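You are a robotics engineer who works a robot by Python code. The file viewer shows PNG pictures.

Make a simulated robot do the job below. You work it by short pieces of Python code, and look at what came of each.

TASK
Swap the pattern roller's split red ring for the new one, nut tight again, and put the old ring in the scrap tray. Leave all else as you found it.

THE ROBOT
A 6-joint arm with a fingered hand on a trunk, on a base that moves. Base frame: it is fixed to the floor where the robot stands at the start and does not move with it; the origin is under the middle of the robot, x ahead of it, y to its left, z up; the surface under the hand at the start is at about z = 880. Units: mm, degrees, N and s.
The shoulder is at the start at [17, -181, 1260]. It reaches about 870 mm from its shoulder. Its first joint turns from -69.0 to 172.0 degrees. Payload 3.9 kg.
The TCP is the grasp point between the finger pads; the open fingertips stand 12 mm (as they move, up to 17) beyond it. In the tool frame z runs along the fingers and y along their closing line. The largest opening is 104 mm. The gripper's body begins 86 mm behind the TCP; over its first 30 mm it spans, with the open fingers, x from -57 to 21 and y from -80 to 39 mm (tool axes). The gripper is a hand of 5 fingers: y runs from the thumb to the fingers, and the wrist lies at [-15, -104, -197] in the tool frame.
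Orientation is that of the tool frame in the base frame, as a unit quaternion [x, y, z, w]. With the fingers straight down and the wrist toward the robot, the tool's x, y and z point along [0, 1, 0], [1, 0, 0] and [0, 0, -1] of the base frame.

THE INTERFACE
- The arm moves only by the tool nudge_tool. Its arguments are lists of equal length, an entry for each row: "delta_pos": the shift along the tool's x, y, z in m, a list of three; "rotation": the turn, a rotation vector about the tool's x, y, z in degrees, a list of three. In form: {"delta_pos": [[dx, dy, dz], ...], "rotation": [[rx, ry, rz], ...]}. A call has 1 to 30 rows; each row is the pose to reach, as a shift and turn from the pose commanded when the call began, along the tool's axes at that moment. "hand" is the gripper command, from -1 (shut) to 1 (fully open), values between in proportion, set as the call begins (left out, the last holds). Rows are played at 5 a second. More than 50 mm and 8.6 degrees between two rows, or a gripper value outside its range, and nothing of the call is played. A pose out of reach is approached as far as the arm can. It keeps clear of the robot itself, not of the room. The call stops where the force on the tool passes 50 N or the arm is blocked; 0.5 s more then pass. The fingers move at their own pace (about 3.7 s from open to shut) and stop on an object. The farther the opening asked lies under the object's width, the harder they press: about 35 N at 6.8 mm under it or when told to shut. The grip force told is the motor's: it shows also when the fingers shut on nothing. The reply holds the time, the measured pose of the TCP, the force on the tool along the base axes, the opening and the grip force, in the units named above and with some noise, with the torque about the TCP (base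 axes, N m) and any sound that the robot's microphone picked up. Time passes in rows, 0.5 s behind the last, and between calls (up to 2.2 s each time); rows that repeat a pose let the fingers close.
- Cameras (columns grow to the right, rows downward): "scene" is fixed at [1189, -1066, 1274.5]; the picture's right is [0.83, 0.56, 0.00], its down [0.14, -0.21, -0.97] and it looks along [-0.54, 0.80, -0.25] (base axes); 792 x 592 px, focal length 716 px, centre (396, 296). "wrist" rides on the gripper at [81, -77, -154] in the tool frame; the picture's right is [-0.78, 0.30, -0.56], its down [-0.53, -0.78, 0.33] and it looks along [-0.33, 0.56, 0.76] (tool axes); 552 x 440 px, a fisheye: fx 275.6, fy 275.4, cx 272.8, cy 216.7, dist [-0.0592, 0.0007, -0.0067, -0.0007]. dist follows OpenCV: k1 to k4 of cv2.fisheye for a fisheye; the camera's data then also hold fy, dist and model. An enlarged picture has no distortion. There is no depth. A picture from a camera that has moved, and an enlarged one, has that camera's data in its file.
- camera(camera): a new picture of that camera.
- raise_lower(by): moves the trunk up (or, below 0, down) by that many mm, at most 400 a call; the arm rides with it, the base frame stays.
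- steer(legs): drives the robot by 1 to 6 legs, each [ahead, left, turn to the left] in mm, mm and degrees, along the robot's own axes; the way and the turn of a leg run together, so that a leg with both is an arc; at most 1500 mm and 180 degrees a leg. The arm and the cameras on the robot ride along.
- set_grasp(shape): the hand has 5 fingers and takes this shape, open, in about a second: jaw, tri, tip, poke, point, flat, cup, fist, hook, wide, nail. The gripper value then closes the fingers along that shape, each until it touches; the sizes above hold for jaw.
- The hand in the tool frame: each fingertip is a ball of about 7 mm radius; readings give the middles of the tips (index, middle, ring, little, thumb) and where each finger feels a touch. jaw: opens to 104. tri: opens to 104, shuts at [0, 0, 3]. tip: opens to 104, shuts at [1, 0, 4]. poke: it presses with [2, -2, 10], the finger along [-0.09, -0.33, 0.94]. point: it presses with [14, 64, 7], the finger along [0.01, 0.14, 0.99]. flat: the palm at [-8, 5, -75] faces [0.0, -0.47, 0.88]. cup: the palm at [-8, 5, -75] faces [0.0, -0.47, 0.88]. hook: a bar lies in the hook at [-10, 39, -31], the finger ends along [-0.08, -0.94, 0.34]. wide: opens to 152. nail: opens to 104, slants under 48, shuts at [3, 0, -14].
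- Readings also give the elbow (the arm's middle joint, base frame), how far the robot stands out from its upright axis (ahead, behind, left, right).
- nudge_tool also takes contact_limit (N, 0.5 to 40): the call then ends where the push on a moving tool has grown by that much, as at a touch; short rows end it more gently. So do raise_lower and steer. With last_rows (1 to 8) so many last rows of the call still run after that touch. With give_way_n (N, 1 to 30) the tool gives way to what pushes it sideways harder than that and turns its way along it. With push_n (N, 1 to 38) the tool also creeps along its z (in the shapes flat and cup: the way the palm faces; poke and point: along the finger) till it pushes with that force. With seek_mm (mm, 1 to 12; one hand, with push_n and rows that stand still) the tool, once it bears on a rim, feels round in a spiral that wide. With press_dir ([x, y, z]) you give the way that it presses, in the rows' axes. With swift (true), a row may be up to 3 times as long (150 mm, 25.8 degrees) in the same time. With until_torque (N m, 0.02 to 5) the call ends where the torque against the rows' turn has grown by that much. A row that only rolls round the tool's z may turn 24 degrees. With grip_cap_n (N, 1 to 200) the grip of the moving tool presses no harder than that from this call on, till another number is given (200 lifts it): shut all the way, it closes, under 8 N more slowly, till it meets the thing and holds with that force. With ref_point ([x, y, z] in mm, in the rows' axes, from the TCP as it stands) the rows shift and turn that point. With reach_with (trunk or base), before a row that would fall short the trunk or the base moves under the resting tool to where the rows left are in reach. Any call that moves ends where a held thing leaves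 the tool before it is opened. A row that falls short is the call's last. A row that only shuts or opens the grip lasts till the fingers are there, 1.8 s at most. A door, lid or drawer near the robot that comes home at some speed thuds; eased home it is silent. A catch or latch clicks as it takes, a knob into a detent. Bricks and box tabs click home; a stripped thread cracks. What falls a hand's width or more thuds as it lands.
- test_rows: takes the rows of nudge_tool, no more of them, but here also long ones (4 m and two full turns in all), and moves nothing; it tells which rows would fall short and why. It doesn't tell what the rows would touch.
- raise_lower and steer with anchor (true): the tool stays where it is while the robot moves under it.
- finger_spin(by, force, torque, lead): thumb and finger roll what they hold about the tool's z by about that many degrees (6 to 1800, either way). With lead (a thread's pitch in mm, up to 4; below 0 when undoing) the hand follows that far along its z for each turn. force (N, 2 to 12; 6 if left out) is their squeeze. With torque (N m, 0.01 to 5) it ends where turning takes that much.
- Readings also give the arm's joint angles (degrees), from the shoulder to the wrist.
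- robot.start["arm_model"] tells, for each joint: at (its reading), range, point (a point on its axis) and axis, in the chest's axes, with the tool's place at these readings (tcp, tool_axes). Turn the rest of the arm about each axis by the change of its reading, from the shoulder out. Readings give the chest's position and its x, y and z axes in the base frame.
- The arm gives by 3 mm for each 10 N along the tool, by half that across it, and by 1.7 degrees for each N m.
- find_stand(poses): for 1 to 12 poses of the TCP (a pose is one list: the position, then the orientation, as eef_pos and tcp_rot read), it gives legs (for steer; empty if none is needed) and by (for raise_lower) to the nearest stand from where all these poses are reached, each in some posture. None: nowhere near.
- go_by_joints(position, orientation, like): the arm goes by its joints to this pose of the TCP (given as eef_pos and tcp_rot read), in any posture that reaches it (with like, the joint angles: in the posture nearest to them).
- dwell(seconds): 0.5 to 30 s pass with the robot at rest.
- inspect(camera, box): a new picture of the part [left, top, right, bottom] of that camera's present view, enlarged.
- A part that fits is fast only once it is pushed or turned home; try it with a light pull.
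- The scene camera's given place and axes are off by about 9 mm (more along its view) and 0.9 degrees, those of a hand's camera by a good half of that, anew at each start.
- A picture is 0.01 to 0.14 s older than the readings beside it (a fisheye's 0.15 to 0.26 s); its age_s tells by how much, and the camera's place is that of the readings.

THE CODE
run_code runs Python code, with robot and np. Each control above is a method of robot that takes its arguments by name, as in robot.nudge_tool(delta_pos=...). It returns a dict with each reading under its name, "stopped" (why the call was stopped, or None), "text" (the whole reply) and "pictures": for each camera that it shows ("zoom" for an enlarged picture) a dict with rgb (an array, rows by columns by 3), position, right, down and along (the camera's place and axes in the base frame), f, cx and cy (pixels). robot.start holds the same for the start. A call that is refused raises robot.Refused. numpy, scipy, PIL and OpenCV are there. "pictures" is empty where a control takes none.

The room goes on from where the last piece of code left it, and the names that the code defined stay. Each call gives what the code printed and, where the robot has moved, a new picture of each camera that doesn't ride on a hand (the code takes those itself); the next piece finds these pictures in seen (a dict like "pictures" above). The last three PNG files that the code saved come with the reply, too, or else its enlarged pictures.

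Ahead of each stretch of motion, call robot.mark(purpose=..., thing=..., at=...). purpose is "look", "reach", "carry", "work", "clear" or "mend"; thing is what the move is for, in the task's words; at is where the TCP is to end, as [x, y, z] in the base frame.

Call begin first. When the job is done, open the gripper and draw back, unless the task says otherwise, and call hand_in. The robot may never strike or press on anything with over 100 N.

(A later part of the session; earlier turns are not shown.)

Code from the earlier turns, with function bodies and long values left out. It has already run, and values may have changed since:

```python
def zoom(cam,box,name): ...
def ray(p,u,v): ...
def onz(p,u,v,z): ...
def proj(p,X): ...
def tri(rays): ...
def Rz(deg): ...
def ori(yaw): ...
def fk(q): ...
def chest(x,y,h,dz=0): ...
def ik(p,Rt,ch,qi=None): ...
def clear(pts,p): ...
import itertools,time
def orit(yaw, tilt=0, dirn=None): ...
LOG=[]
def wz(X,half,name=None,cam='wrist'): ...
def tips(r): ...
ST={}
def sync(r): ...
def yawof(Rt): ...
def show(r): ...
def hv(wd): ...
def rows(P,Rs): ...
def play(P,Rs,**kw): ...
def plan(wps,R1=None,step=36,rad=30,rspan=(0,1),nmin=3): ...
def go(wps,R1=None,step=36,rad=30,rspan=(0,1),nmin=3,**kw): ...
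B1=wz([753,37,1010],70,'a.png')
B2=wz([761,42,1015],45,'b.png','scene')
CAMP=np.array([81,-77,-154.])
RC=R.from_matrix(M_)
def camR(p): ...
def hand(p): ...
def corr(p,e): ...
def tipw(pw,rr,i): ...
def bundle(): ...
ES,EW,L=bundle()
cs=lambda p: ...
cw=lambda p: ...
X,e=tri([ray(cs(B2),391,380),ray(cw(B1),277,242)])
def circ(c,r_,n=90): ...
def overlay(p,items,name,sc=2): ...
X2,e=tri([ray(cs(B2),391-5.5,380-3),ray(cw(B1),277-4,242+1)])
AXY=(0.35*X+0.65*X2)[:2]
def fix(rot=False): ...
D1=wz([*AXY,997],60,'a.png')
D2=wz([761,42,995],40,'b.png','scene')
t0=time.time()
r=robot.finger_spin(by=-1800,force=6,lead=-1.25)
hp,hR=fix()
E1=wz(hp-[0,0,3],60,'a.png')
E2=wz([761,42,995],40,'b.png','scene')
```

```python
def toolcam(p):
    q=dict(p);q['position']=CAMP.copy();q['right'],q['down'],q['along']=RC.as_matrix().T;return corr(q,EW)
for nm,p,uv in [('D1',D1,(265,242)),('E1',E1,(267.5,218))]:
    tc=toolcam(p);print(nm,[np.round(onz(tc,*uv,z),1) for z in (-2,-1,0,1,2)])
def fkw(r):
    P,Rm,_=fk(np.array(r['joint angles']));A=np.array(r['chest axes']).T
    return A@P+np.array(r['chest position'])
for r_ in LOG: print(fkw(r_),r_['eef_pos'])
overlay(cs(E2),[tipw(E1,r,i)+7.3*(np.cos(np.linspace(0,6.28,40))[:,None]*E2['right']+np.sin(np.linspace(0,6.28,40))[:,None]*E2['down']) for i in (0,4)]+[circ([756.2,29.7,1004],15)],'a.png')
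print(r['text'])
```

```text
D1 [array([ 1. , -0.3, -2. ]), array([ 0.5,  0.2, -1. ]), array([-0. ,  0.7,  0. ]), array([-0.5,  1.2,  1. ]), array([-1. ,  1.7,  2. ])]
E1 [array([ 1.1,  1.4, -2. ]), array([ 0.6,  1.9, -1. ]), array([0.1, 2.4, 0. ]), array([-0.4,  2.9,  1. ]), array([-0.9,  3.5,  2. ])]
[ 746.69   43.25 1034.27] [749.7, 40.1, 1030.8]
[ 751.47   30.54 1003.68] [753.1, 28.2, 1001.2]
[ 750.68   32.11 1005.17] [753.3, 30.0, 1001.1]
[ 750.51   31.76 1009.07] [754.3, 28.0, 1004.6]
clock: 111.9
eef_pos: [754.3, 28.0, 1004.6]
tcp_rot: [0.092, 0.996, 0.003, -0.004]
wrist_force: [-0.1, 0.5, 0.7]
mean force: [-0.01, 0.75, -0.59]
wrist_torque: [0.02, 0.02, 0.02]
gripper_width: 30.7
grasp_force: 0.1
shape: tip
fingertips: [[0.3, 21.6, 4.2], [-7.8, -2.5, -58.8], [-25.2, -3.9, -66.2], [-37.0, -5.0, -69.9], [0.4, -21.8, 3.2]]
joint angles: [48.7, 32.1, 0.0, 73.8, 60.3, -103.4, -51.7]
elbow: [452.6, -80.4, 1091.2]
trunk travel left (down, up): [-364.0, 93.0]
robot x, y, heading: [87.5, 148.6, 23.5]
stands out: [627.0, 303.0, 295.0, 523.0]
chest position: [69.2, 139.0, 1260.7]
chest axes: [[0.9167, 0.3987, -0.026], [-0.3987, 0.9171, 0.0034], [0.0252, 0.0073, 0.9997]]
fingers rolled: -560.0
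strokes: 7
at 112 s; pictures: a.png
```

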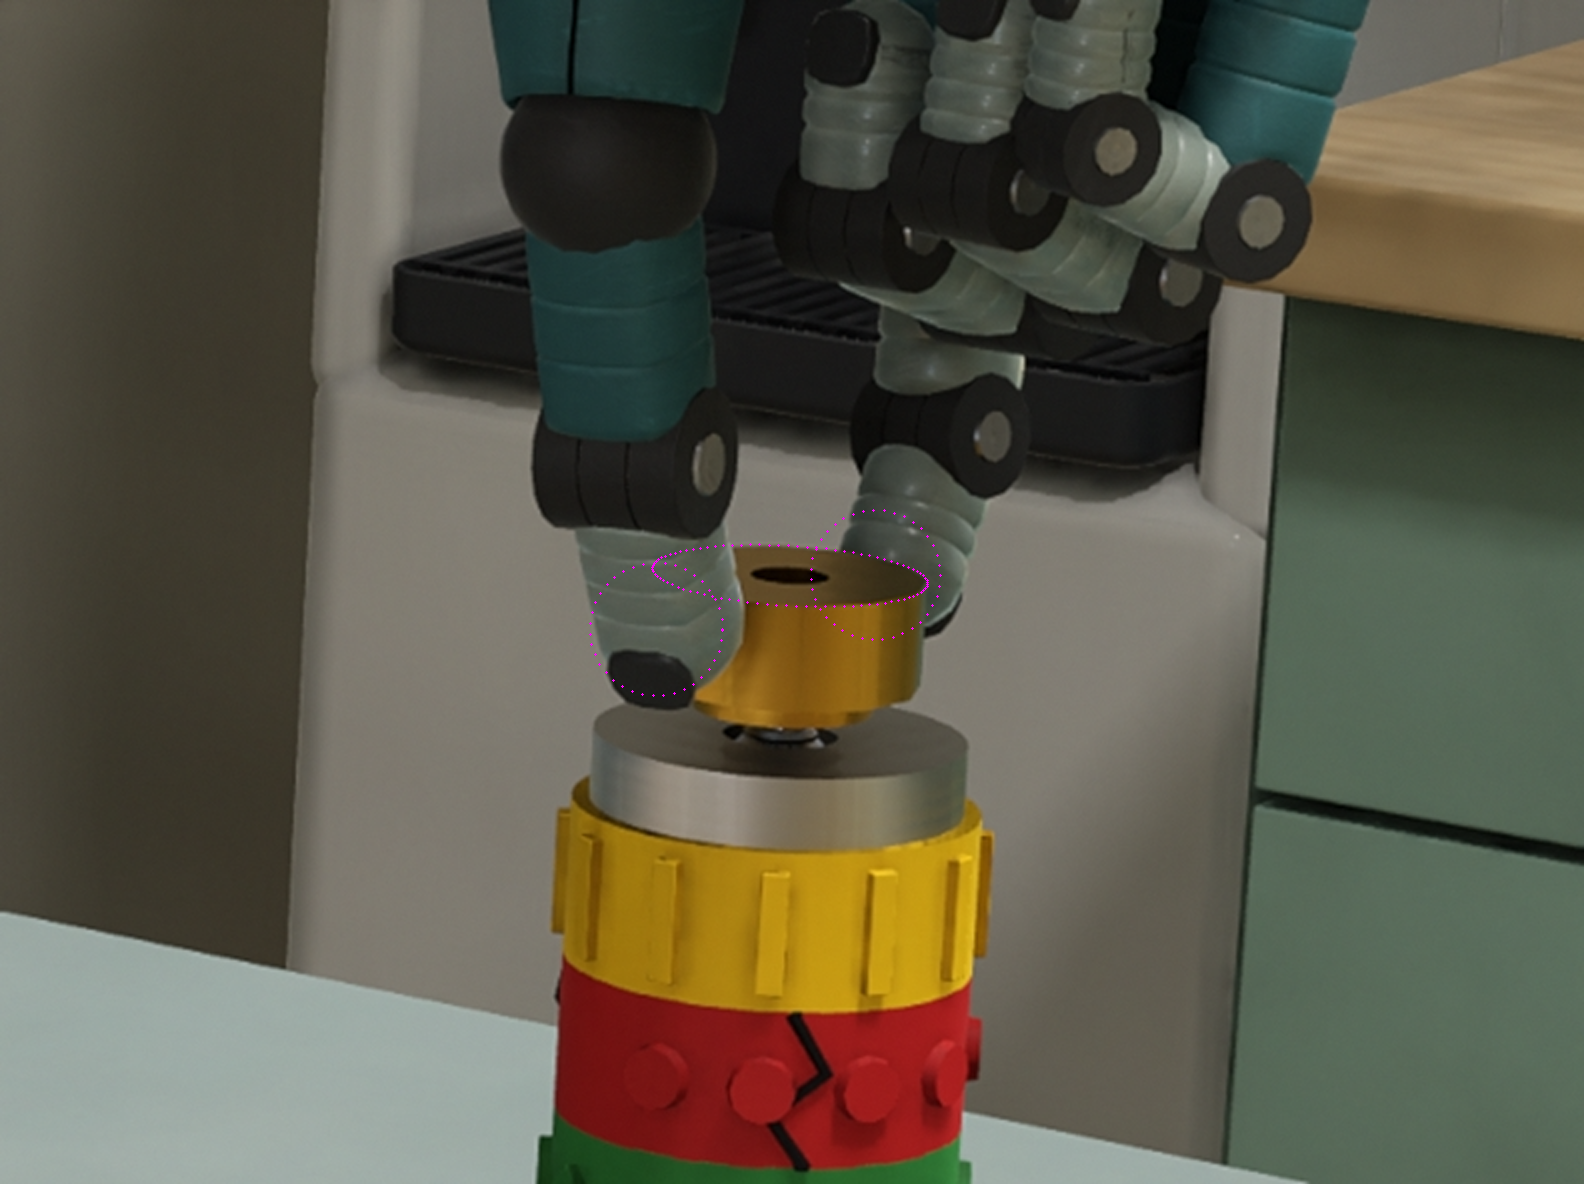

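```python
sync(r);ST['p']=np.array([755.8,28.0,1005.3])
robot.mark(purpose='work',thing='nut of the pattern roller',at=[756,30,1005])
r=go([[756.0,30.0,1001.8]],ori(0),hand=hv(38))
r=robot.finger_spin(by=-1800,force=6,lead=-1.25);LOG.append(r);show(r);print(fkw(LOG[-2]),fkw(r))
hp,hR=fix()
E1=wz(hp-[0,0,3],60,'a.png'); E2=wz([761,42,995],40,'b.png','scene')
```

```text
t 115.1 stop: None | p [751.9, 29.5, 1001.2] yaw 0.1 zaxis [0.16 0.32] F [1.0, 0.4, -0.2] T [0.0, 0.04, 0.01] w 38.8 g 0.0
   fingertips: [[0.1, 25.4, 4.6], [-9.3, -3.7, -48.4], [-24.3, -7.2, -55.0], [-35.9, -7.9, -61.5], [0.9, -27.0, 3.7]] ; joint angles: [35.1, 18.8, 0.0, 96.5, 5.0, -95.2, 20.0] ; elbow: [400.3, -26.1, 1014.4] ; joints allow a turn about the tool's z of: [80.0, -100.0] ; chest position: [68.8, 138.5, 1259.4]
t 182.6 stop: it has come off its thread and is still held | p [755.4, 29.8, 1008.2] yaw 79.4 zaxis [-0.39 -0.54] F [-0.8, 0.6, -0.7] T [-0.02, -0.03, 0.01] w 23.4 g 6.0
   fingertips: [[0.3, 18.8, 4.2], [-8.1, -2.1, -59.3], [-24.6, -5.1, -65.8], [-37.0, -6.2, -69.6], [-0.3, -21.0, 2.8]] ; touch: [[0.4, 14.8, 4.5], -, -, -, [-0.2, -15.3, 3.1]] ; joint angles: [49.3, 31.7, 0.0, 73.9, 59.1, -104.2, -51.6] ; elbow: [457.9, -72.7, 1093.6] ; chest position: [70.3, 139.5, 1260.7] ; fingers rolled: -620.0 ; strokes: 7 ; stopped: it has come off its thread and is still held
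[ 750.82   31.71 1004.32] [ 752.26   31.97 1012.68]
hand by camera [ 756.23   28.68 1007.89] yaw 79.40 [-0.43 -0.3 ]  tracked [ 756.    30.  1001.8]
at 183 s; pictures: scene, a.png, b.png
```

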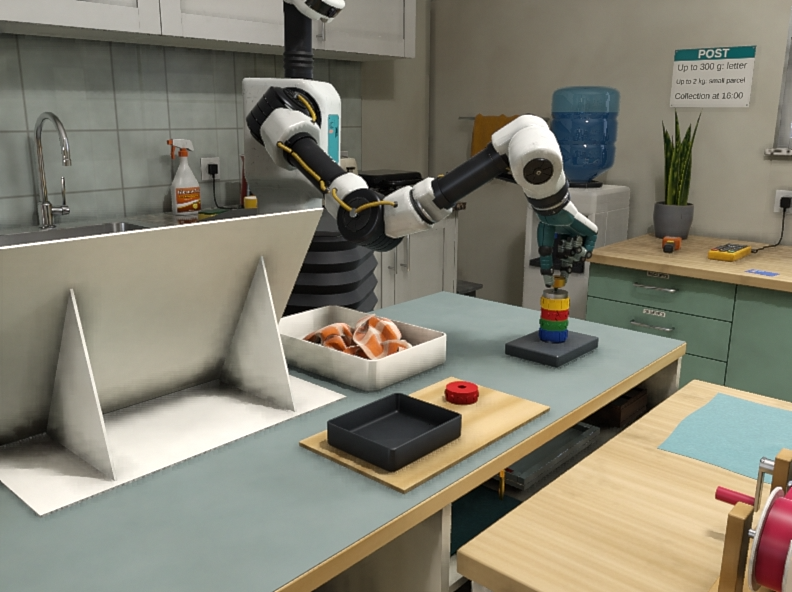

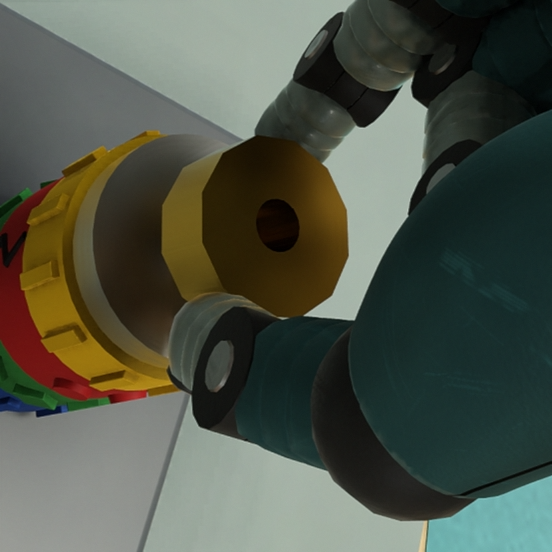

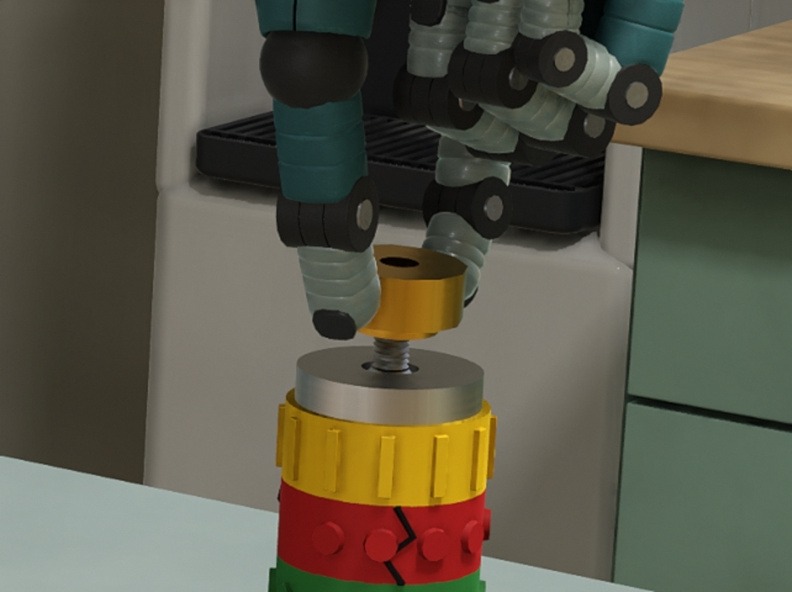

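```python
def chnow():
    r=ST['r'];return np.array(r['chest position']),np.array(r['chest axes']).T
def check(P,Rs):
    q=ST['r']['joint angles'];out=[]
    for p,Rt in zip(P,Rs):
        q,e,pts=ik(p,Rt,chnow(),q);out.append((e,clear(pts,p),pts[3][2]))
    out=np.array(out);print('rows',len(P),'max err %.1f  card clearance %.0f  lowest elbow %.0f'%(out[:,0].max(),out[:,1].min(),out[:,2].min()),'end q',np.round(q),'elbow',np.round(pts[3]));return out
print([np.round(onz(toolcam(E1),278,225,z),1) for z in (-3,-2,-1)])
sync(r);ST['p']=np.array([756.2,29.5,1008.3])
NUTP=np.array([800,-148.])
P,Rs=plan([[756.2,29.5,1042],[*NUTP,1010],[*NUTP,904]],ori(0),rad=[16,70],rspan=(0.07,0.85))
o=check(P,Rs)
if o[:,0].max()<2 and o[:,1].min()>90:
    robot.mark(purpose='carry',thing='nut',at=[*map(float,NUTP),894])
    r=play(P,Rs)
    hp,hR=fix()
    F1=wz(hp-[0,0,3],60,'a.png'); F2=wz([808,-140,900],40,'b.png','scene'); F3=wz([761,42,985],25,'c.png','scene')
```

```text
[array([-0.6,  0.8, -3. ]), array([-1.1,  1.3, -2. ]), array([-1.6,  1.8, -1. ])]
rows 18 max err 0.0  card clearance 141  lowest elbow 1048 end q [ 27.  41.   0.  73.  29. -67.  13.] elbow [ 387. -151. 1048.]
t 186.6 stop: None | p [798.4, -148.9, 904.0] yaw 0.0 zaxis [0.   0.16] F [-0.2, 1.2, 0.0] T [0.03, 0.03, 0.02] w 21.0 g 34.4
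   fingertips: [[0.5, 20.6, 4.5], [-8.1, -2.1, -59.3], [-24.7, -4.3, -65.2], [-37.0, -6.2, -69.6], [0.6, -17.3, 1.4]] ; touch: [[0.4, 16.6, 4.0], -, -, -, [-1.1, -11.3, 1.7]] ; joint angles: [26.2, 41.0, 0.0, 75.7, 28.8, -67.6, 14.5] ; elbow: [379.2, -154.4, 1046.5] ; joints allow a turn about the tool's z of: [90.0, -50.0] ; chest position: [69.2, 137.2, 1260.5]
hand by camera [ 798.65 -149.24  903.84] yaw 0.14 [-0.05 -0.01]  tracked [ 800. -148.  904.]
at 187 s; pictures: scene, a.png, b.png, c.png
```

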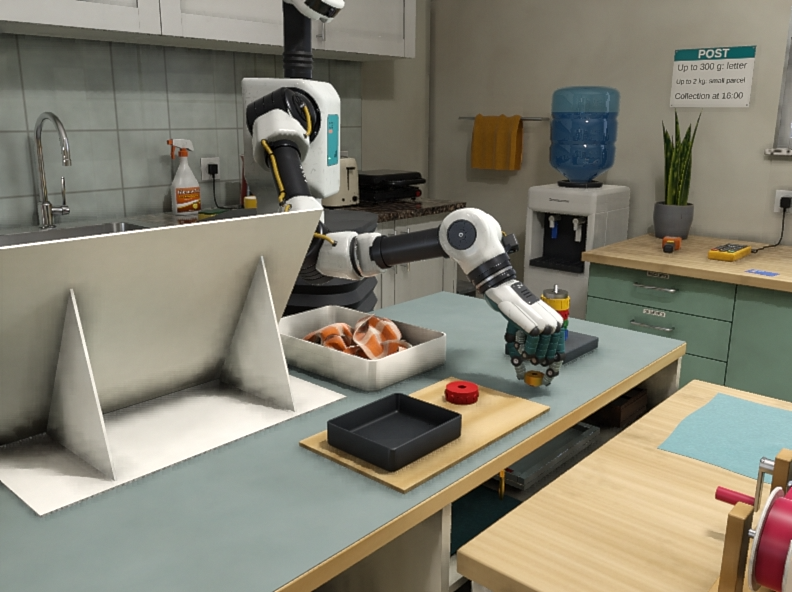

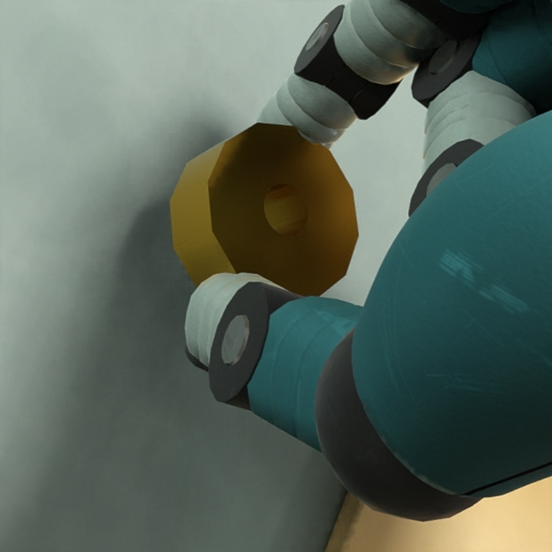

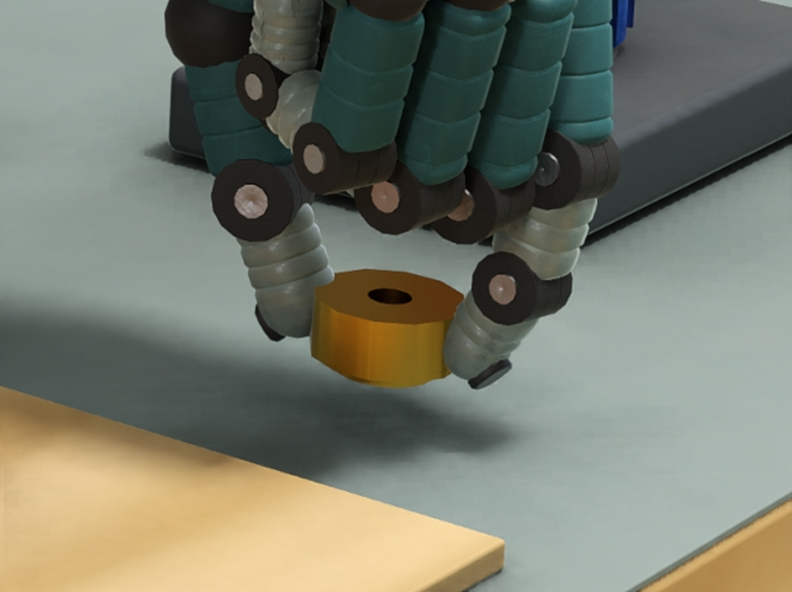

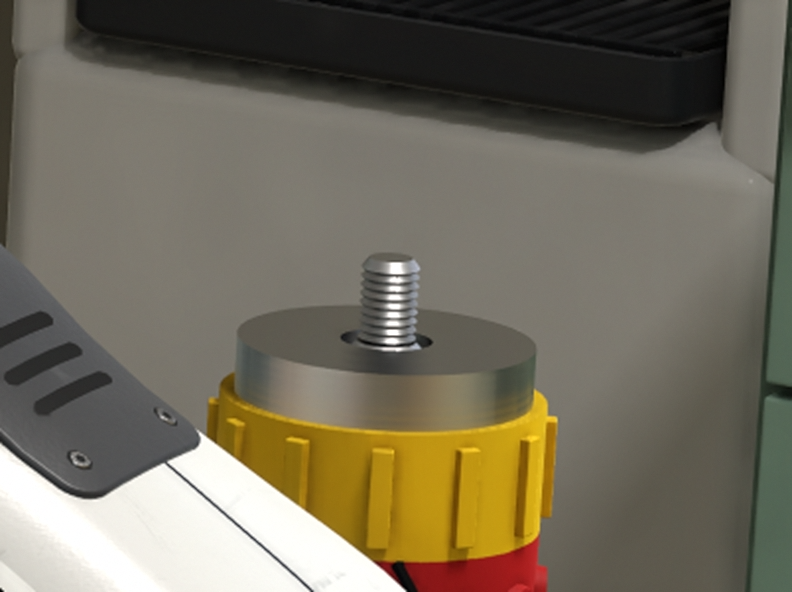

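```python
def line(dv,n,**kw):
    p0=ST['p'].copy();return play([p0+np.array(dv,float)*(i+1)/n for i in range(n)],[ST['R']]*n,**kw)
def hold(n=1,**kw): return play([ST['p'].copy()]*n,[ST['R']]*n,**kw)
r=line([0,0,-14],5,contact_limit=2.5)
print(fkw(r))
if r['stopped'] or r['wrist_force'][2]>2:
    robot.mark(purpose='clear',thing='nut',at=[*map(float,NUTP),894])
    r=hold(1,hand=hv(46))
hp,hR=fix()
F1=wz(hp-[0,0,3],60,'a.png'); F2=wz([808,-140,900],40,'b.png','scene')
```

```text
t 187.8 stop: None | p [797.7, -147.7, 892.7] yaw -0.0 zaxis [0.08 0.08] F [-1.0, 0.5, 1.0] T [0.02, 0.04, -0.01] w 21.2 g 34.4
   fingertips: [[0.5, 20.6, 4.5], [-8.1, -2.1, -59.3], [-24.7, -4.3, -65.2], [-37.0, -6.2, -69.6], [0.6, -17.3, 1.4]] ; touch: [[0.1, 17.4, 4.6], -, -, -, [-0.9, -11.7, 1.9]] ; joint angles: [26.0, 40.2, 0.0, 74.4, 28.1, -66.0, 14.1] ; elbow: [384.6, -152.3, 1043.2] ; joints allow a turn about the tool's z of: [90.0, -50.0] ; chest position: [68.9, 137.4, 1260.5]
[ 795.9  -146.14  897.52]
hand by camera [ 799.72 -147.65  891.93] yaw 0.16 [0.19 0.09]  tracked [ 800. -148.  890.]
at 188 s; pictures: scene, a.png, b.png
```

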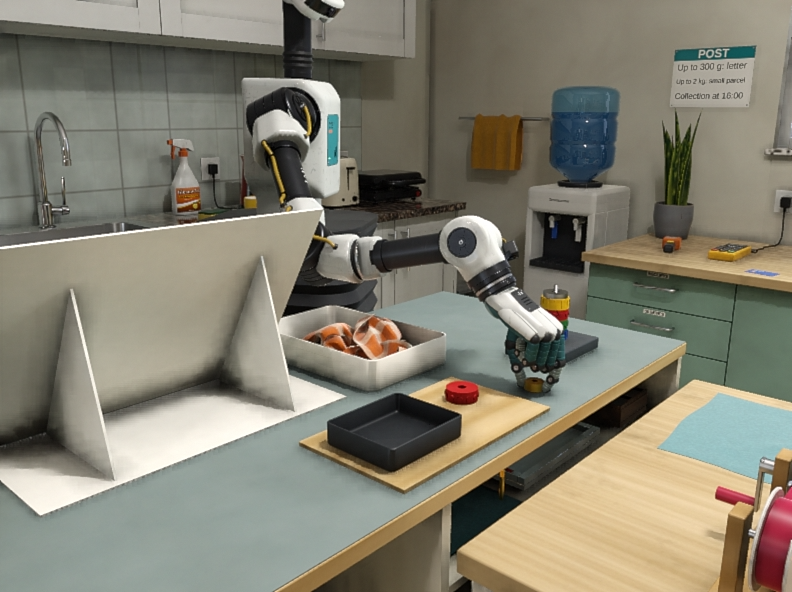

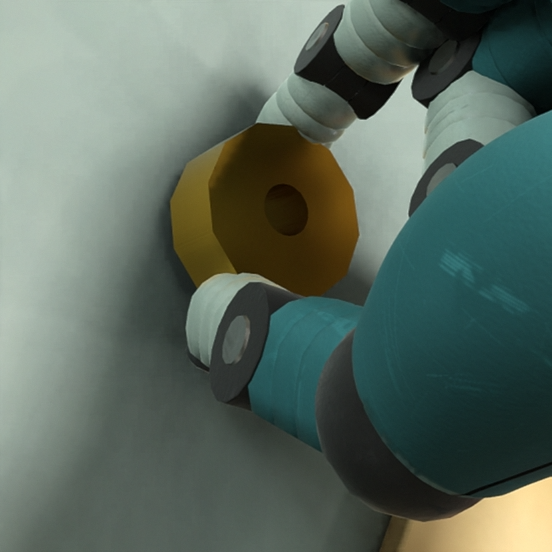

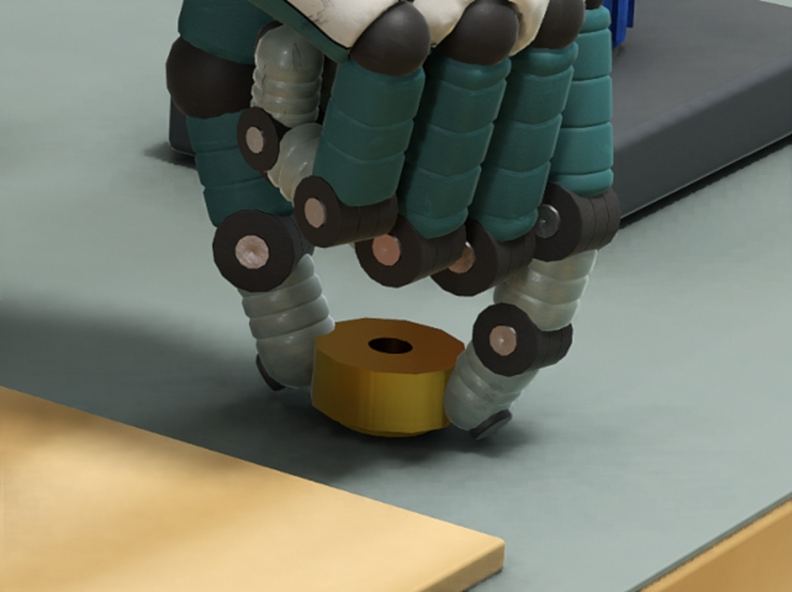

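```python
print(fkw(LOG[-2]),fkw(LOG[-1]))
print(tri([ray(cs(F2),390,345),ray(cw(F1),286,210)]))
print([np.round(onz(toolcam(F1),286,210,z),1) for z in (-4,-3,-2,-1)])
print('board corner top/bottom',proj(cs(F2),[L['b2'],L['b2']-[0,0,6]]))
print(LOG[-1]['text'])
Xn=tri([ray(cs(F2),390,345),ray(cw(F1),286,210)])[0]
F4=wz([808,-140,887],18,None,'scene')
overlay(cs(F4),[circ(Xn,15),circ(Xn-[0,0,15],10)],'a.png',1)
```

```text
[ 795.2  -146.67  907.73] [ 795.9  -146.14  897.52]
(array([ 803.85, -148.25,  895.44]), [0.564543881303976, 0.5645438813040558])
[array([-0.5,  3.3, -4. ]), array([-1.1,  3.8, -3. ]), array([-1.6,  4.4, -2. ]), array([-2.1,  4.9, -1. ])]
board corner top/bottom [[502.06 542.17]
 [500.01 572.48]]
clock: 187.8
eef_pos: [797.7, -147.7, 892.7]
tcp_rot: [0.707, 0.707, 0.001, 0.0]
wrist_force: [-1.0, 0.5, 1.0]
wrist_torque: [0.02, 0.04, -0.01]
gripper_width: 21.2
grasp_force: 34.4
shape: tip
fingertips: [[0.5, 20.6, 4.5], [-8.1, -2.1, -59.3], [-24.7, -4.3, -65.2], [-37.0, -6.2, -69.6], [0.6, -17.3, 1.4]]
touch: [[0.1, 17.4, 4.6], -, -, -, [-0.9, -11.7, 1.9]]
joint angles: [26.0, 40.2, 0.0, 74.4, 28.1, -66.0, 14.1]
elbow: [384.6, -152.3, 1043.2]
joints allow a turn about the tool's z of: [90.0, -50.0]
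trunk travel left (down, up): [-364.0, 93.0]
robot x, y, heading: [87.5, 148.7, 23.5]
stands out: [579.0, 303.0, 295.0, 624.0]
chest position: [68.9, 137.4, 1260.5]
chest axes: [[0.9167, 0.3987, -0.0254], [-0.3988, 0.917, 0.0038], [0.0248, 0.0066, 0.9997]]
at 188 s; pictures: a.png
```

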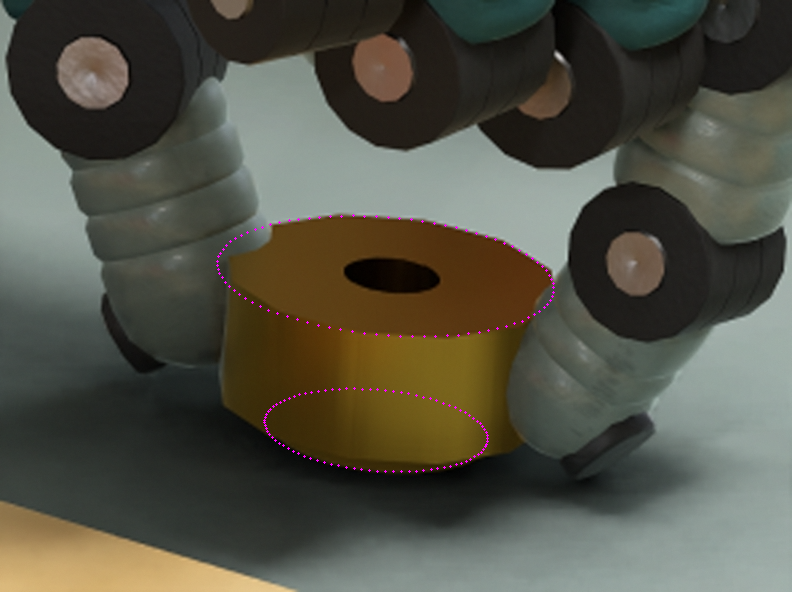

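```python
NUTX=Xn.copy()
AXY=np.array([756.2,29.7])
for uv in [(70,255),(88,331),(133,389),(137,150)]:
    x_=onz(cw(D1),*uv,976)[:2]-onz(cw(D1),265,242,1001)[:2];print(np.hypot(*x_),np.degrees(np.arctan2(x_[1],x_[0]))%30)
ST['p']=np.array([799.5,-148,892.])
robot.mark(purpose='clear',thing='nut',at=[800,-148,893])
r=hold(1,hand=hv(48))
robot.mark(purpose='reach',thing='yellow ring with the washer on it',at=[756,30,1030])
r=go([[799.5,-148,1000],[*AXY,1035]],ori(0),rad=80,hand=hv(70))
r=robot.set_grasp(shape='tri');LOG.append(r);show(r)
hp,hR=fix();print(fkw(r))
G1=wz([*AXY,990],75,'a.png'); G2=wz([761,42,1000],45,'b.png','scene'); G3=wz([808,-140,887],25,'c.png','scene')
```

```text
22.321562211804192 21.273251818537588
21.860836995555495 24.708946524757494
22.780174748949527 26.33717050565221
23.095864494188213 19.790661870050073
t 190.0 stop: None | p [798.3, -147.2, 891.5] yaw 0.2 zaxis [0.16 0.  ] F [-0.1, -0.1, 2.5] T [0.0, -0.04, -0.01] w 48.8 g 0.1
   mean force: [-0.23, -0.02, 1.97] ; fingertips: [[-1.3, 33.3, 4.0], [-7.5, -4.3, -47.0], [-25.7, -6.9, -56.0], [-37.3, -8.2, -62.4], [-0.3, -36.4, 3.5]] ; touch: [[1.6, 36.7, 12.2], -, -, -, -] ; joint angles: [26.0, 40.0, 0.0, 74.3, 28.0, -65.9, 14.1] ; elbow: [383.3, -152.8, 1043.2] ; joints allow a turn about the tool's z of: [90.0, -50.0] ; chest position: [68.8, 137.8, 1260.4]
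t 192.6 stop: None | p [752.9, 29.3, 1034.2] yaw 0.2 zaxis [ 0.08 -0.08] F [-0.1, -0.4, 0.7] T [0.03, 0.02, -0.02] w 72.0 g 0.0
   fingertips: [[-0.1, 41.7, 3.9], [-7.5, -4.3, -47.0], [-25.7, -6.9, -56.0], [-37.3, -8.2, -62.4], [0.6, -42.8, 3.3]] ; joint angles: [38.8, 19.0, 0.0, 97.5, 5.1, -99.9, 19.1] ; elbow: [414.4, -20.8, 1028.1] ; joints allow a turn about the tool's z of: [70.0, -90.0] ; chest position: [68.3, 139.2, 1260.7]
t 193.5 stop: None | p [753.1, 28.8, 1034.1] yaw 0.2 zaxis [0.08 0.08] F [-0.1, 0.5, 0.7] T [0.02, -0.01, -0.01] w 94.3 g 0.1
   fingertips: [[9.4, 57.2, 4.1], [-8.7, 52.2, 5.4], [-25.7, -6.9, -56.0], [-37.3, -8.2, -62.4], [-0.4, -59.0, 2.8]] ; joint angles: [38.8, 19.1, 0.0, 97.5, 5.2, -99.9, 19.1] ; elbow: [413.5, -25.1, 1029.4] ; chest position: [68.4, 138.8, 1260.7]
hand by camera [ 755.09   28.66 1034.76] yaw 0.07 [0.11 0.06]  tracked [ 756.2   29.7 1035. ]
[ 749.61   31.23 1038.57]
at 195 s; pictures: scene, a.png, b.png, c.png
```

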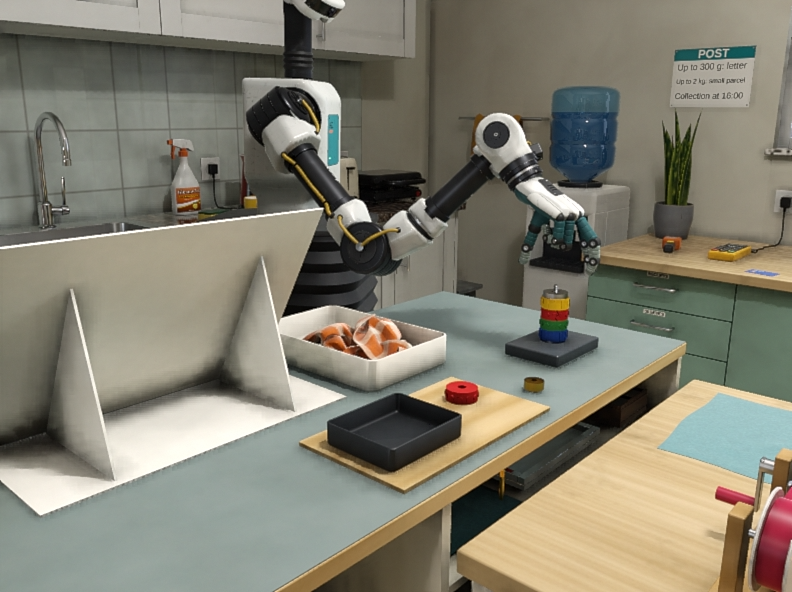

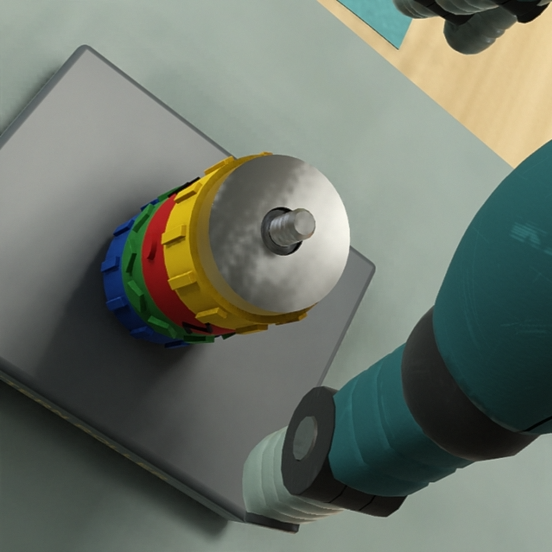

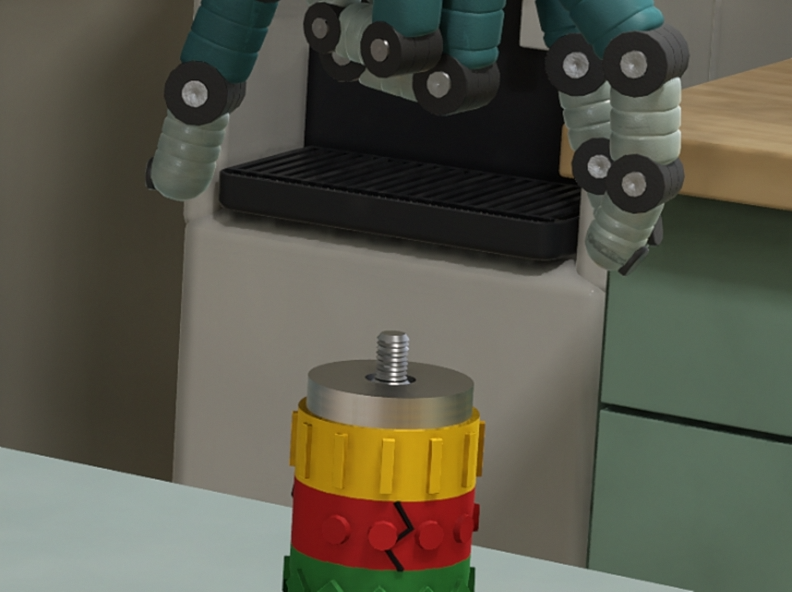

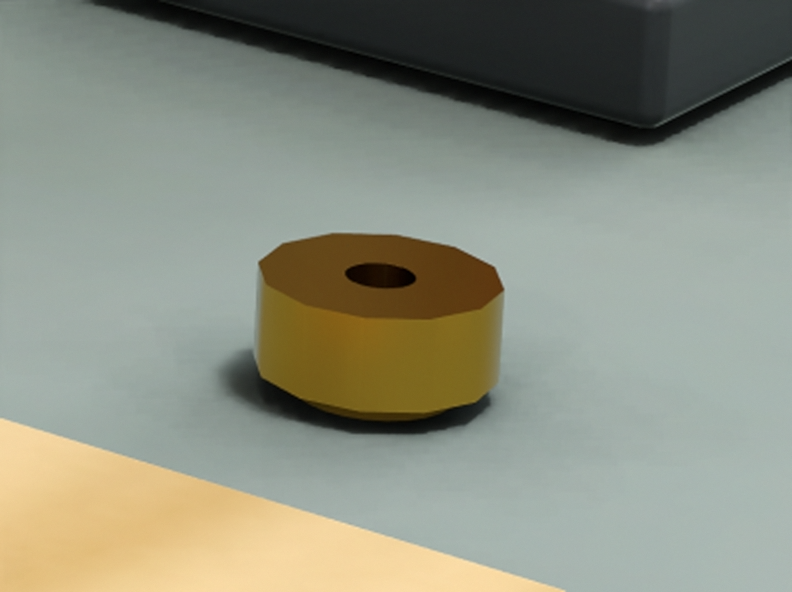

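```python
print('nut',onz(cs(G3),380.5,276,895.5),NUTX)
print('stud',tri([ray(cs(G2),393,335),ray(cw(G1),302,223)]))
robot.mark(purpose='reach',thing='yellow ring with the washer on it',at=[756,30,975])
r=go([[756.7,30.0,975]],ori(7.5),step=16,hand=hv(64))
hp,hR=fix();print(fkw(r))
G1=wz([*AXY,978],75,'a.png'); G2=wz([761,42,975],40,'b.png','scene')
```

```text
nut [ 803.14 -147.09  895.5 ] [ 803.85 -148.25  895.44]
stud (array([756.82,  28.54, 997.39]), [0.1755865281062564, 0.1755865281062612])
t 196.4 stop: None | p [754.5, 30.3, 974.3] yaw 7.4 zaxis [0.13 0.5 ] F [0.2, 0.6, 0.6] T [-0.01, -0.03, -0.01] w 62.6 g 0.1
   fingertips: [[8.0, 38.9, 3.8], [-8.8, 38.8, 4.0], [-24.8, -6.6, -54.6], [-35.9, -8.0, -61.7], [-0.1, -39.9, 3.8]] ; joint angles: [31.8, 20.9, 0.0, 95.7, 11.3, -89.9, 15.2] ; elbow: [388.7, -42.0, 1010.3] ; joints allow a turn about the tool's z of: [100.0, -100.0] ; chest position: [68.2, 138.7, 1260.7]
hand by camera [755.01  30.87 973.98] yaw 7.30 [0.09 0.46]  tracked [756.7  30.  975. ]
[751.25  32.31 976.74]
at 196 s; pictures: scene, a.png, b.png
```

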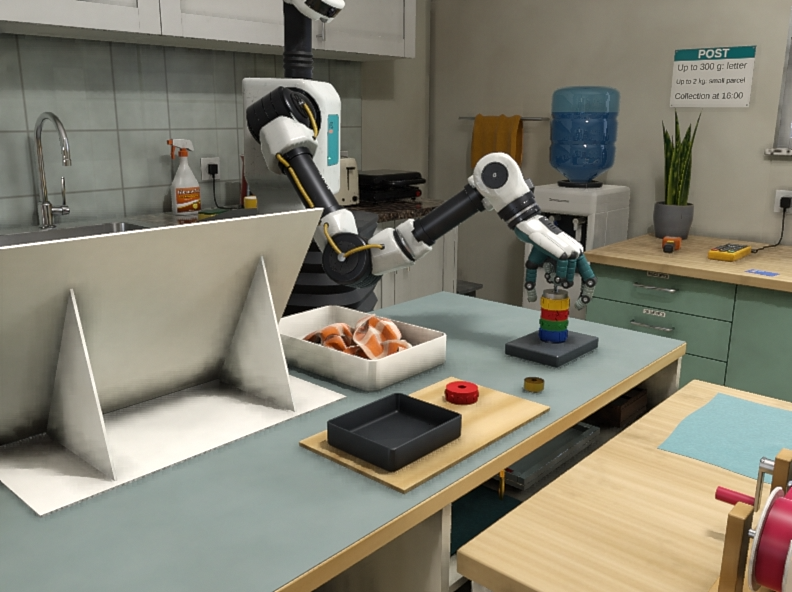

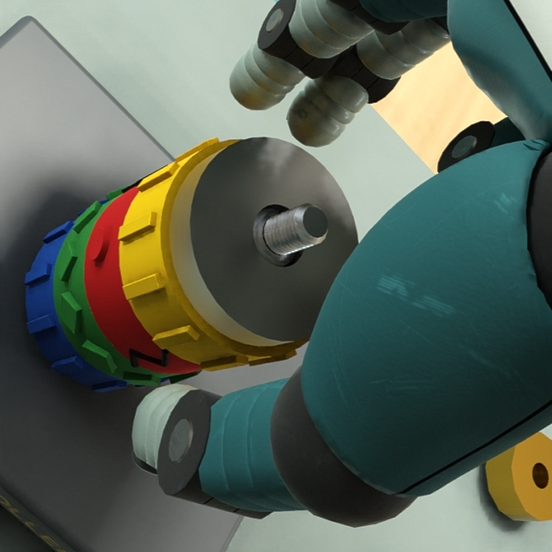

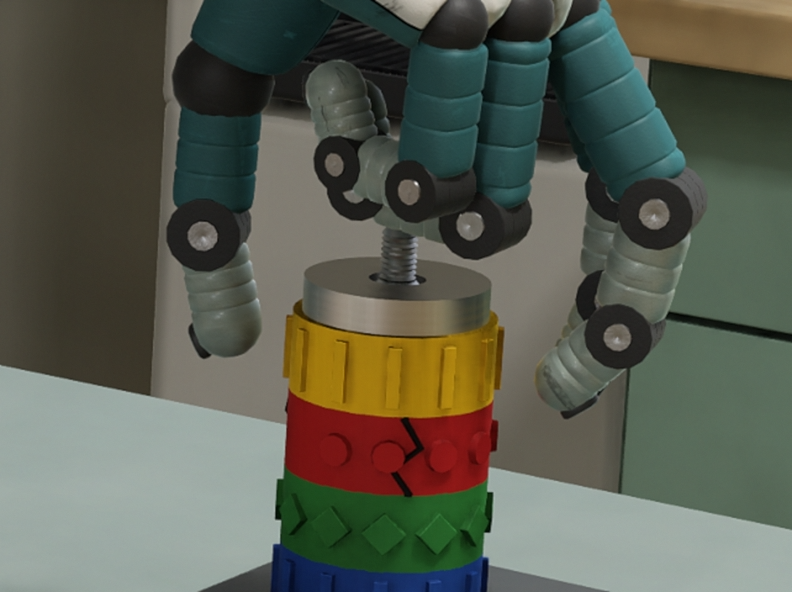

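```python
print([np.round(onz(toolcam(G1),279,236,z),1) for z in (-13,-12,-11)],[np.round(onz(toolcam(G1),315,222,z),1) for z in (-25,-24,-23)])
robot.mark(purpose='reach',thing='yellow ring with the washer on it',at=[756,30,975])
r=hold(1,hand=-1,grip_cap_n=12);print(fkw(r))
H0=wz([*AXY,978],75,'c.png')
QY=dict(r)
if r['grasp_force']>8 and np.linalg.norm(r['wrist_force'])<6:
    robot.mark(purpose='carry',thing='yellow ring with the washer on it',at=[756,30,1024])
    r=line([0,0,49],10,contact_limit=8);print(fkw(r))
hp,hR=fix()
H1=wz(hp+[0,0,3],75,'a.png'); H2=wz([761,42,1000],40,'b.png','scene')
```

```text
[array([ -1.2,  -0.7, -13. ]), array([ -1.8,  -0.1, -12. ]), array([ -2.3,   0.4, -11. ])] [array([ -1. ,  -0.7, -25. ]), array([ -1.6,  -0.1, -24. ]), array([ -2.2,   0.5, -23. ])]
t 198.4 stop: None | p [754.7, 30.4, 974.3] yaw 7.3 zaxis [0.06 0.41] F [0.2, -1.3, -0.2] T [0.03, 0.01, 0.02] w 39.1 g 11.9
   mean force: [0.44, -0.04, 0.02] ; fingertips: [[9.0, 23.8, 3.7], [-9.2, 24.4, 4.2], [-25.1, -7.5, -61.2], [-35.9, -8.5, -65.9], [0.0, -29.9, 3.2]] ; touch: [[6.4, 19.3, 3.8], [-7.3, 20.1, 4.6], -, -, [-0.9, -24.4, 2.7]] ; joint angles: [31.9, 20.8, 0.0, 95.7, 11.2, -90.0, 15.2] ; elbow: [391.0, -41.8, 1006.5] ; joints allow a turn about the tool's z of: [100.0, -100.0] ; chest position: [70.5, 138.6, 1259.1]
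[753.46  32.82 975.54]
t 200.8 stop: None | p [754.5, 28.7, 1021.4] yaw 7.3 zaxis [0.13 0.5 ] F [0.3, 0.1, -0.9] T [0.02, 0.04, 0.01] w 38.5 g 12.2
   fingertips: [[9.0, 23.8, 3.7], [-9.4, 24.3, 4.2], [-24.9, -3.8, -65.7], [-37.1, -4.5, -70.6], [0.3, -30.1, 3.2]] ; touch: [[6.9, 19.9, 4.2], [-7.6, 19.8, 4.5], -, -, [-0.4, -24.5, 2.7]] ; joint angles: [36.7, 21.7, 0.0, 98.1, 12.3, -96.9, 15.0] ; elbow: [410.8, -40.7, 1026.5] ; joints allow a turn about the tool's z of: [80.0, -90.0] ; chest position: [70.4, 138.8, 1259.1]
[ 752.3    32.42 1024.37]
hand by camera [ 755.28   29.61 1022.7 ] yaw 7.28 [0.12 0.48]  tracked [ 756.7   30.  1024. ]
at 201 s; pictures: scene, c.png, a.png, b.png
```

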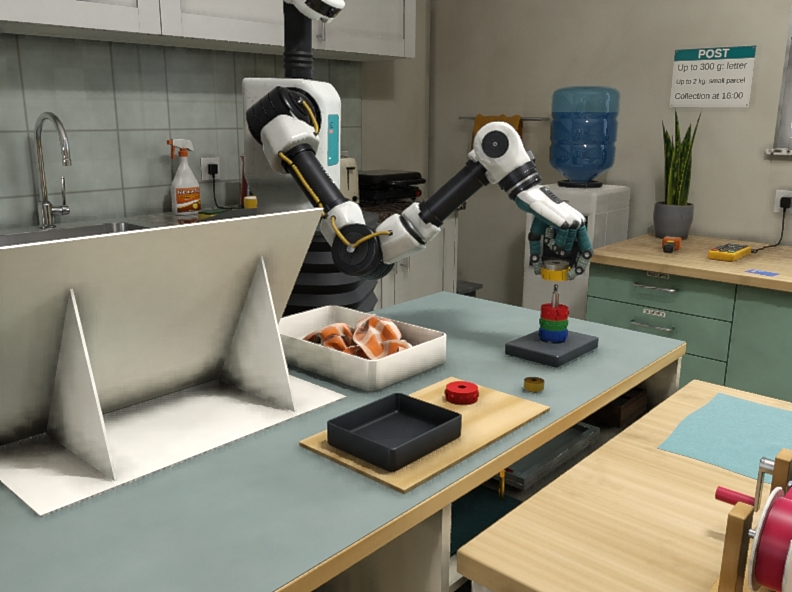

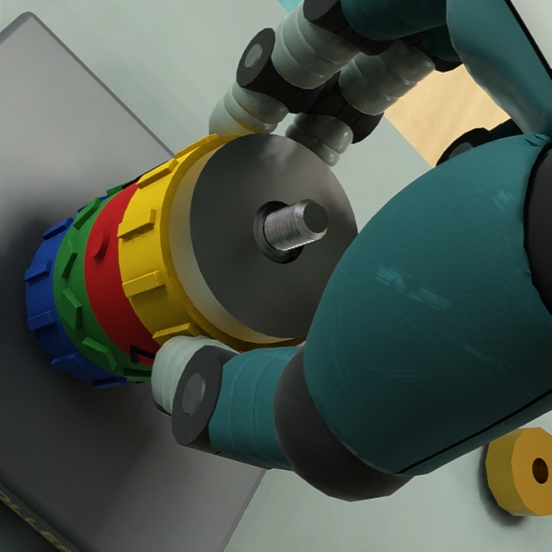

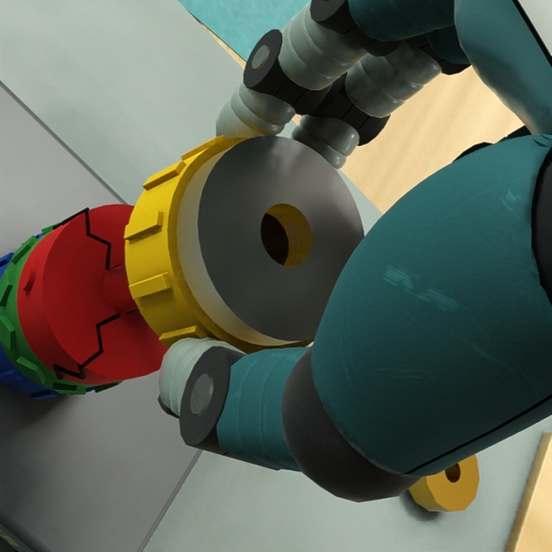

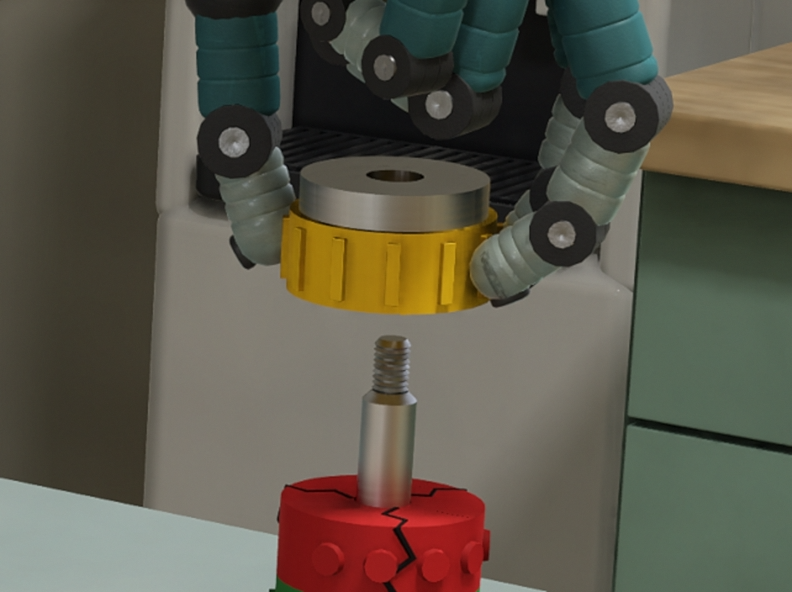

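```python
YP=np.array([772,-92.])
P,Rs=plan([[*YP,1020],[*YP,903]],None,step=28,rad=65)
o=check(P,Rs)
robot.mark(purpose='carry',thing='yellow ring with the washer on it',at=[*map(float,YP),895])
r=play(P,Rs);print(fkw(r))
r=line([0,0,-10],4,contact_limit=3);print(fkw(r))
hp,hR=fix()
I1=wz(hp+[0,0,3],75,'a.png'); I2=wz([780,-85,900],40,'b.png','scene')
```

```text
rows 11 max err 0.0  card clearance 171  lowest elbow 1027 end q [ 22.  38.   0.  85.  29. -71.  13.] elbow [ 367. -149. 1027.]
t 203.4 stop: None | p [770.1, -90.9, 901.2] yaw 7.2 zaxis [0.24 0.1 ] F [0.2, -0.6, -0.1] T [0.01, -0.03, -0.02] w 37.9 g 12.1
   fingertips: [[9.0, 23.8, 3.7], [-9.4, 24.3, 4.2], [-24.9, -3.8, -65.7], [-37.1, -4.5, -70.6], [0.9, -30.8, 2.5]] ; touch: [[7.8, 19.8, 3.8], [-8.0, 20.4, 4.3], -, -, [0.9, -25.5, 2.7]] ; joint angles: [21.1, 38.3, 0.0, 86.9, 28.6, -71.0, 14.2] ; elbow: [364.9, -148.5, 1025.7] ; joints allow a turn about the tool's z of: [120.0, -70.0] ; chest position: [69.0, 139.0, 1260.0]
[767.28 -88.08 905.67]
t 204.7 stop: None | p [770.0, -91.1, 894.0] yaw 7.2 zaxis [0.32 0.02] F [-0.7, 0.1, -0.1] T [-0.01, -0.01, -0.02] w 38.5 g 12.1
   fingertips: [[7.7, 24.1, 5.1], [-9.4, 24.3, 4.2], [-24.9, -3.8, -65.7], [-37.1, -4.5, -70.6], [-0.5, -30.8, 3.7]] ; touch: [[6.3, 20.5, 3.4], [-6.7, 19.7, 3.2], -, -, [0.2, -25.4, 3.2]] ; joint angles: [20.7, 37.8, 0.0, 85.9, 28.2, -69.6, 13.8] ; elbow: [361.0, -149.1, 1022.1] ; joints allow a turn about the tool's z of: [110.0, -70.0] ; chest position: [68.6, 139.1, 1260.0]
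[767.4  -88.64 896.97]
hand by camera [770.96 -90.78 893.18] yaw 7.35 [0.31 0.08]  tracked [772. -92. 893.]
at 205 s; pictures: scene, a.png, b.png
```

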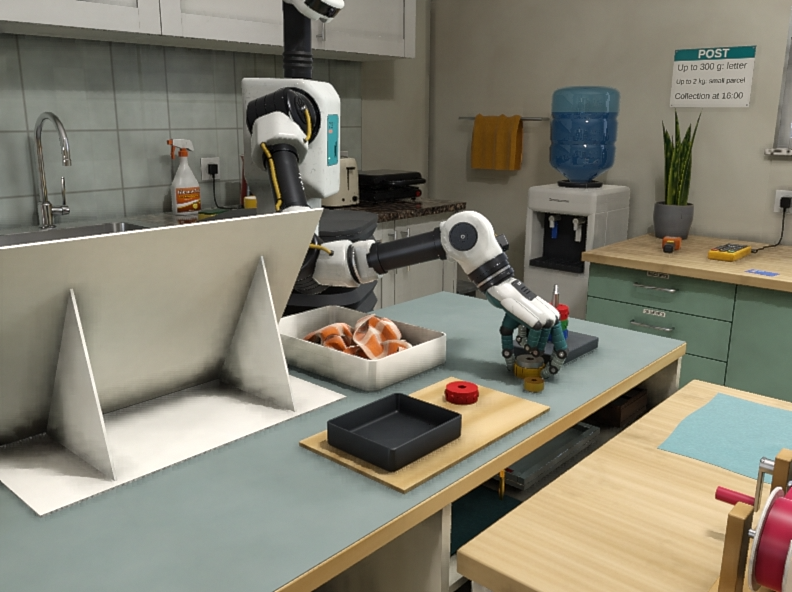

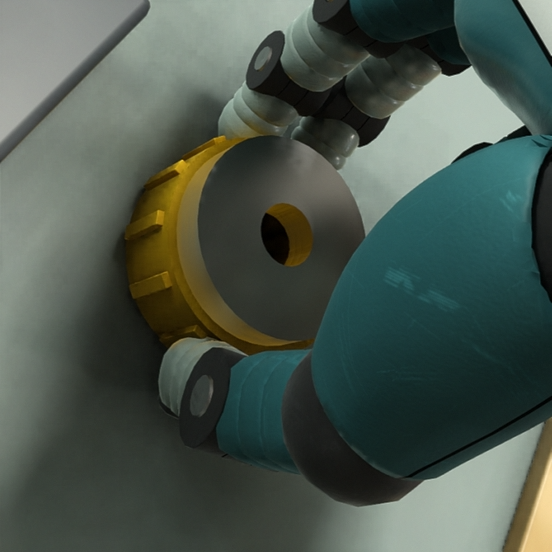

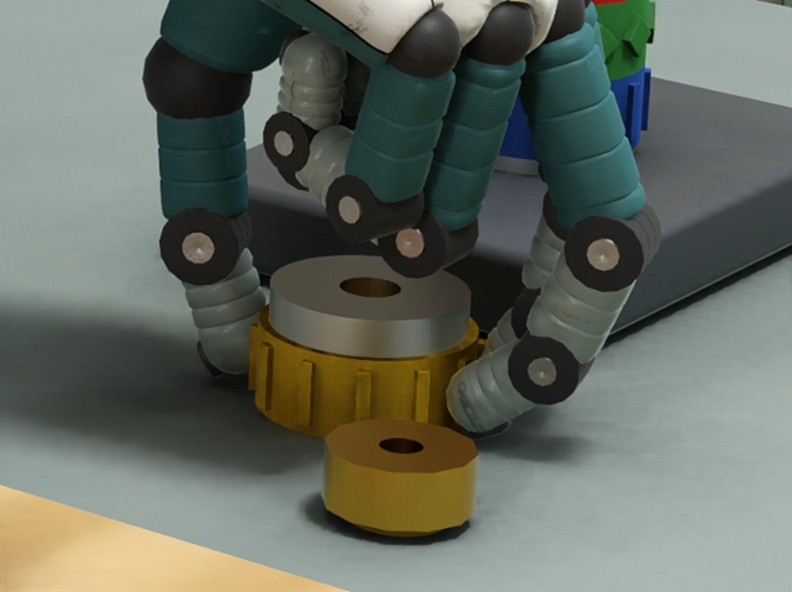

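```python
print(tri([ray(cs(I2),370,287),ray(cw(I1),287,235)]))
print(tri([ray(cs(H2),395,175),ray(cw(H1),287,235)]),hand(H1)[0])
print([np.round(onz(toolcam(I1),287,235,z),1) for z in (-14,-13,-12,-11)])
print([np.round(onz(toolcam(H0),279,232,z),1) for z in (-14,-13,-12,-11)])
I3=wz([770,-95,887],18,'a.png','scene')
```

```text
(array([770.48, -92.31, 905.98]), [0.3600049233087142, 0.3600049233089245])
(array([ 754.96,   27.58, 1034.82]), [0.06902931557711009, 0.06902931557712434]) [ 755.28   29.61 1022.7 ]
[array([ -0.9,  -1.6, -14. ]), array([ -1.4,  -1.1, -13. ]), array([ -2. ,  -0.5, -12. ]), array([ -2.5,   0. , -11. ])]
[array([ -0.7,  -1.2, -14. ]), array([ -1.2,  -0.6, -13. ]), array([ -1.8,  -0.1, -12. ]), array([ -2.3,   0.5, -11. ])]
at 205 s; pictures: a.png
```

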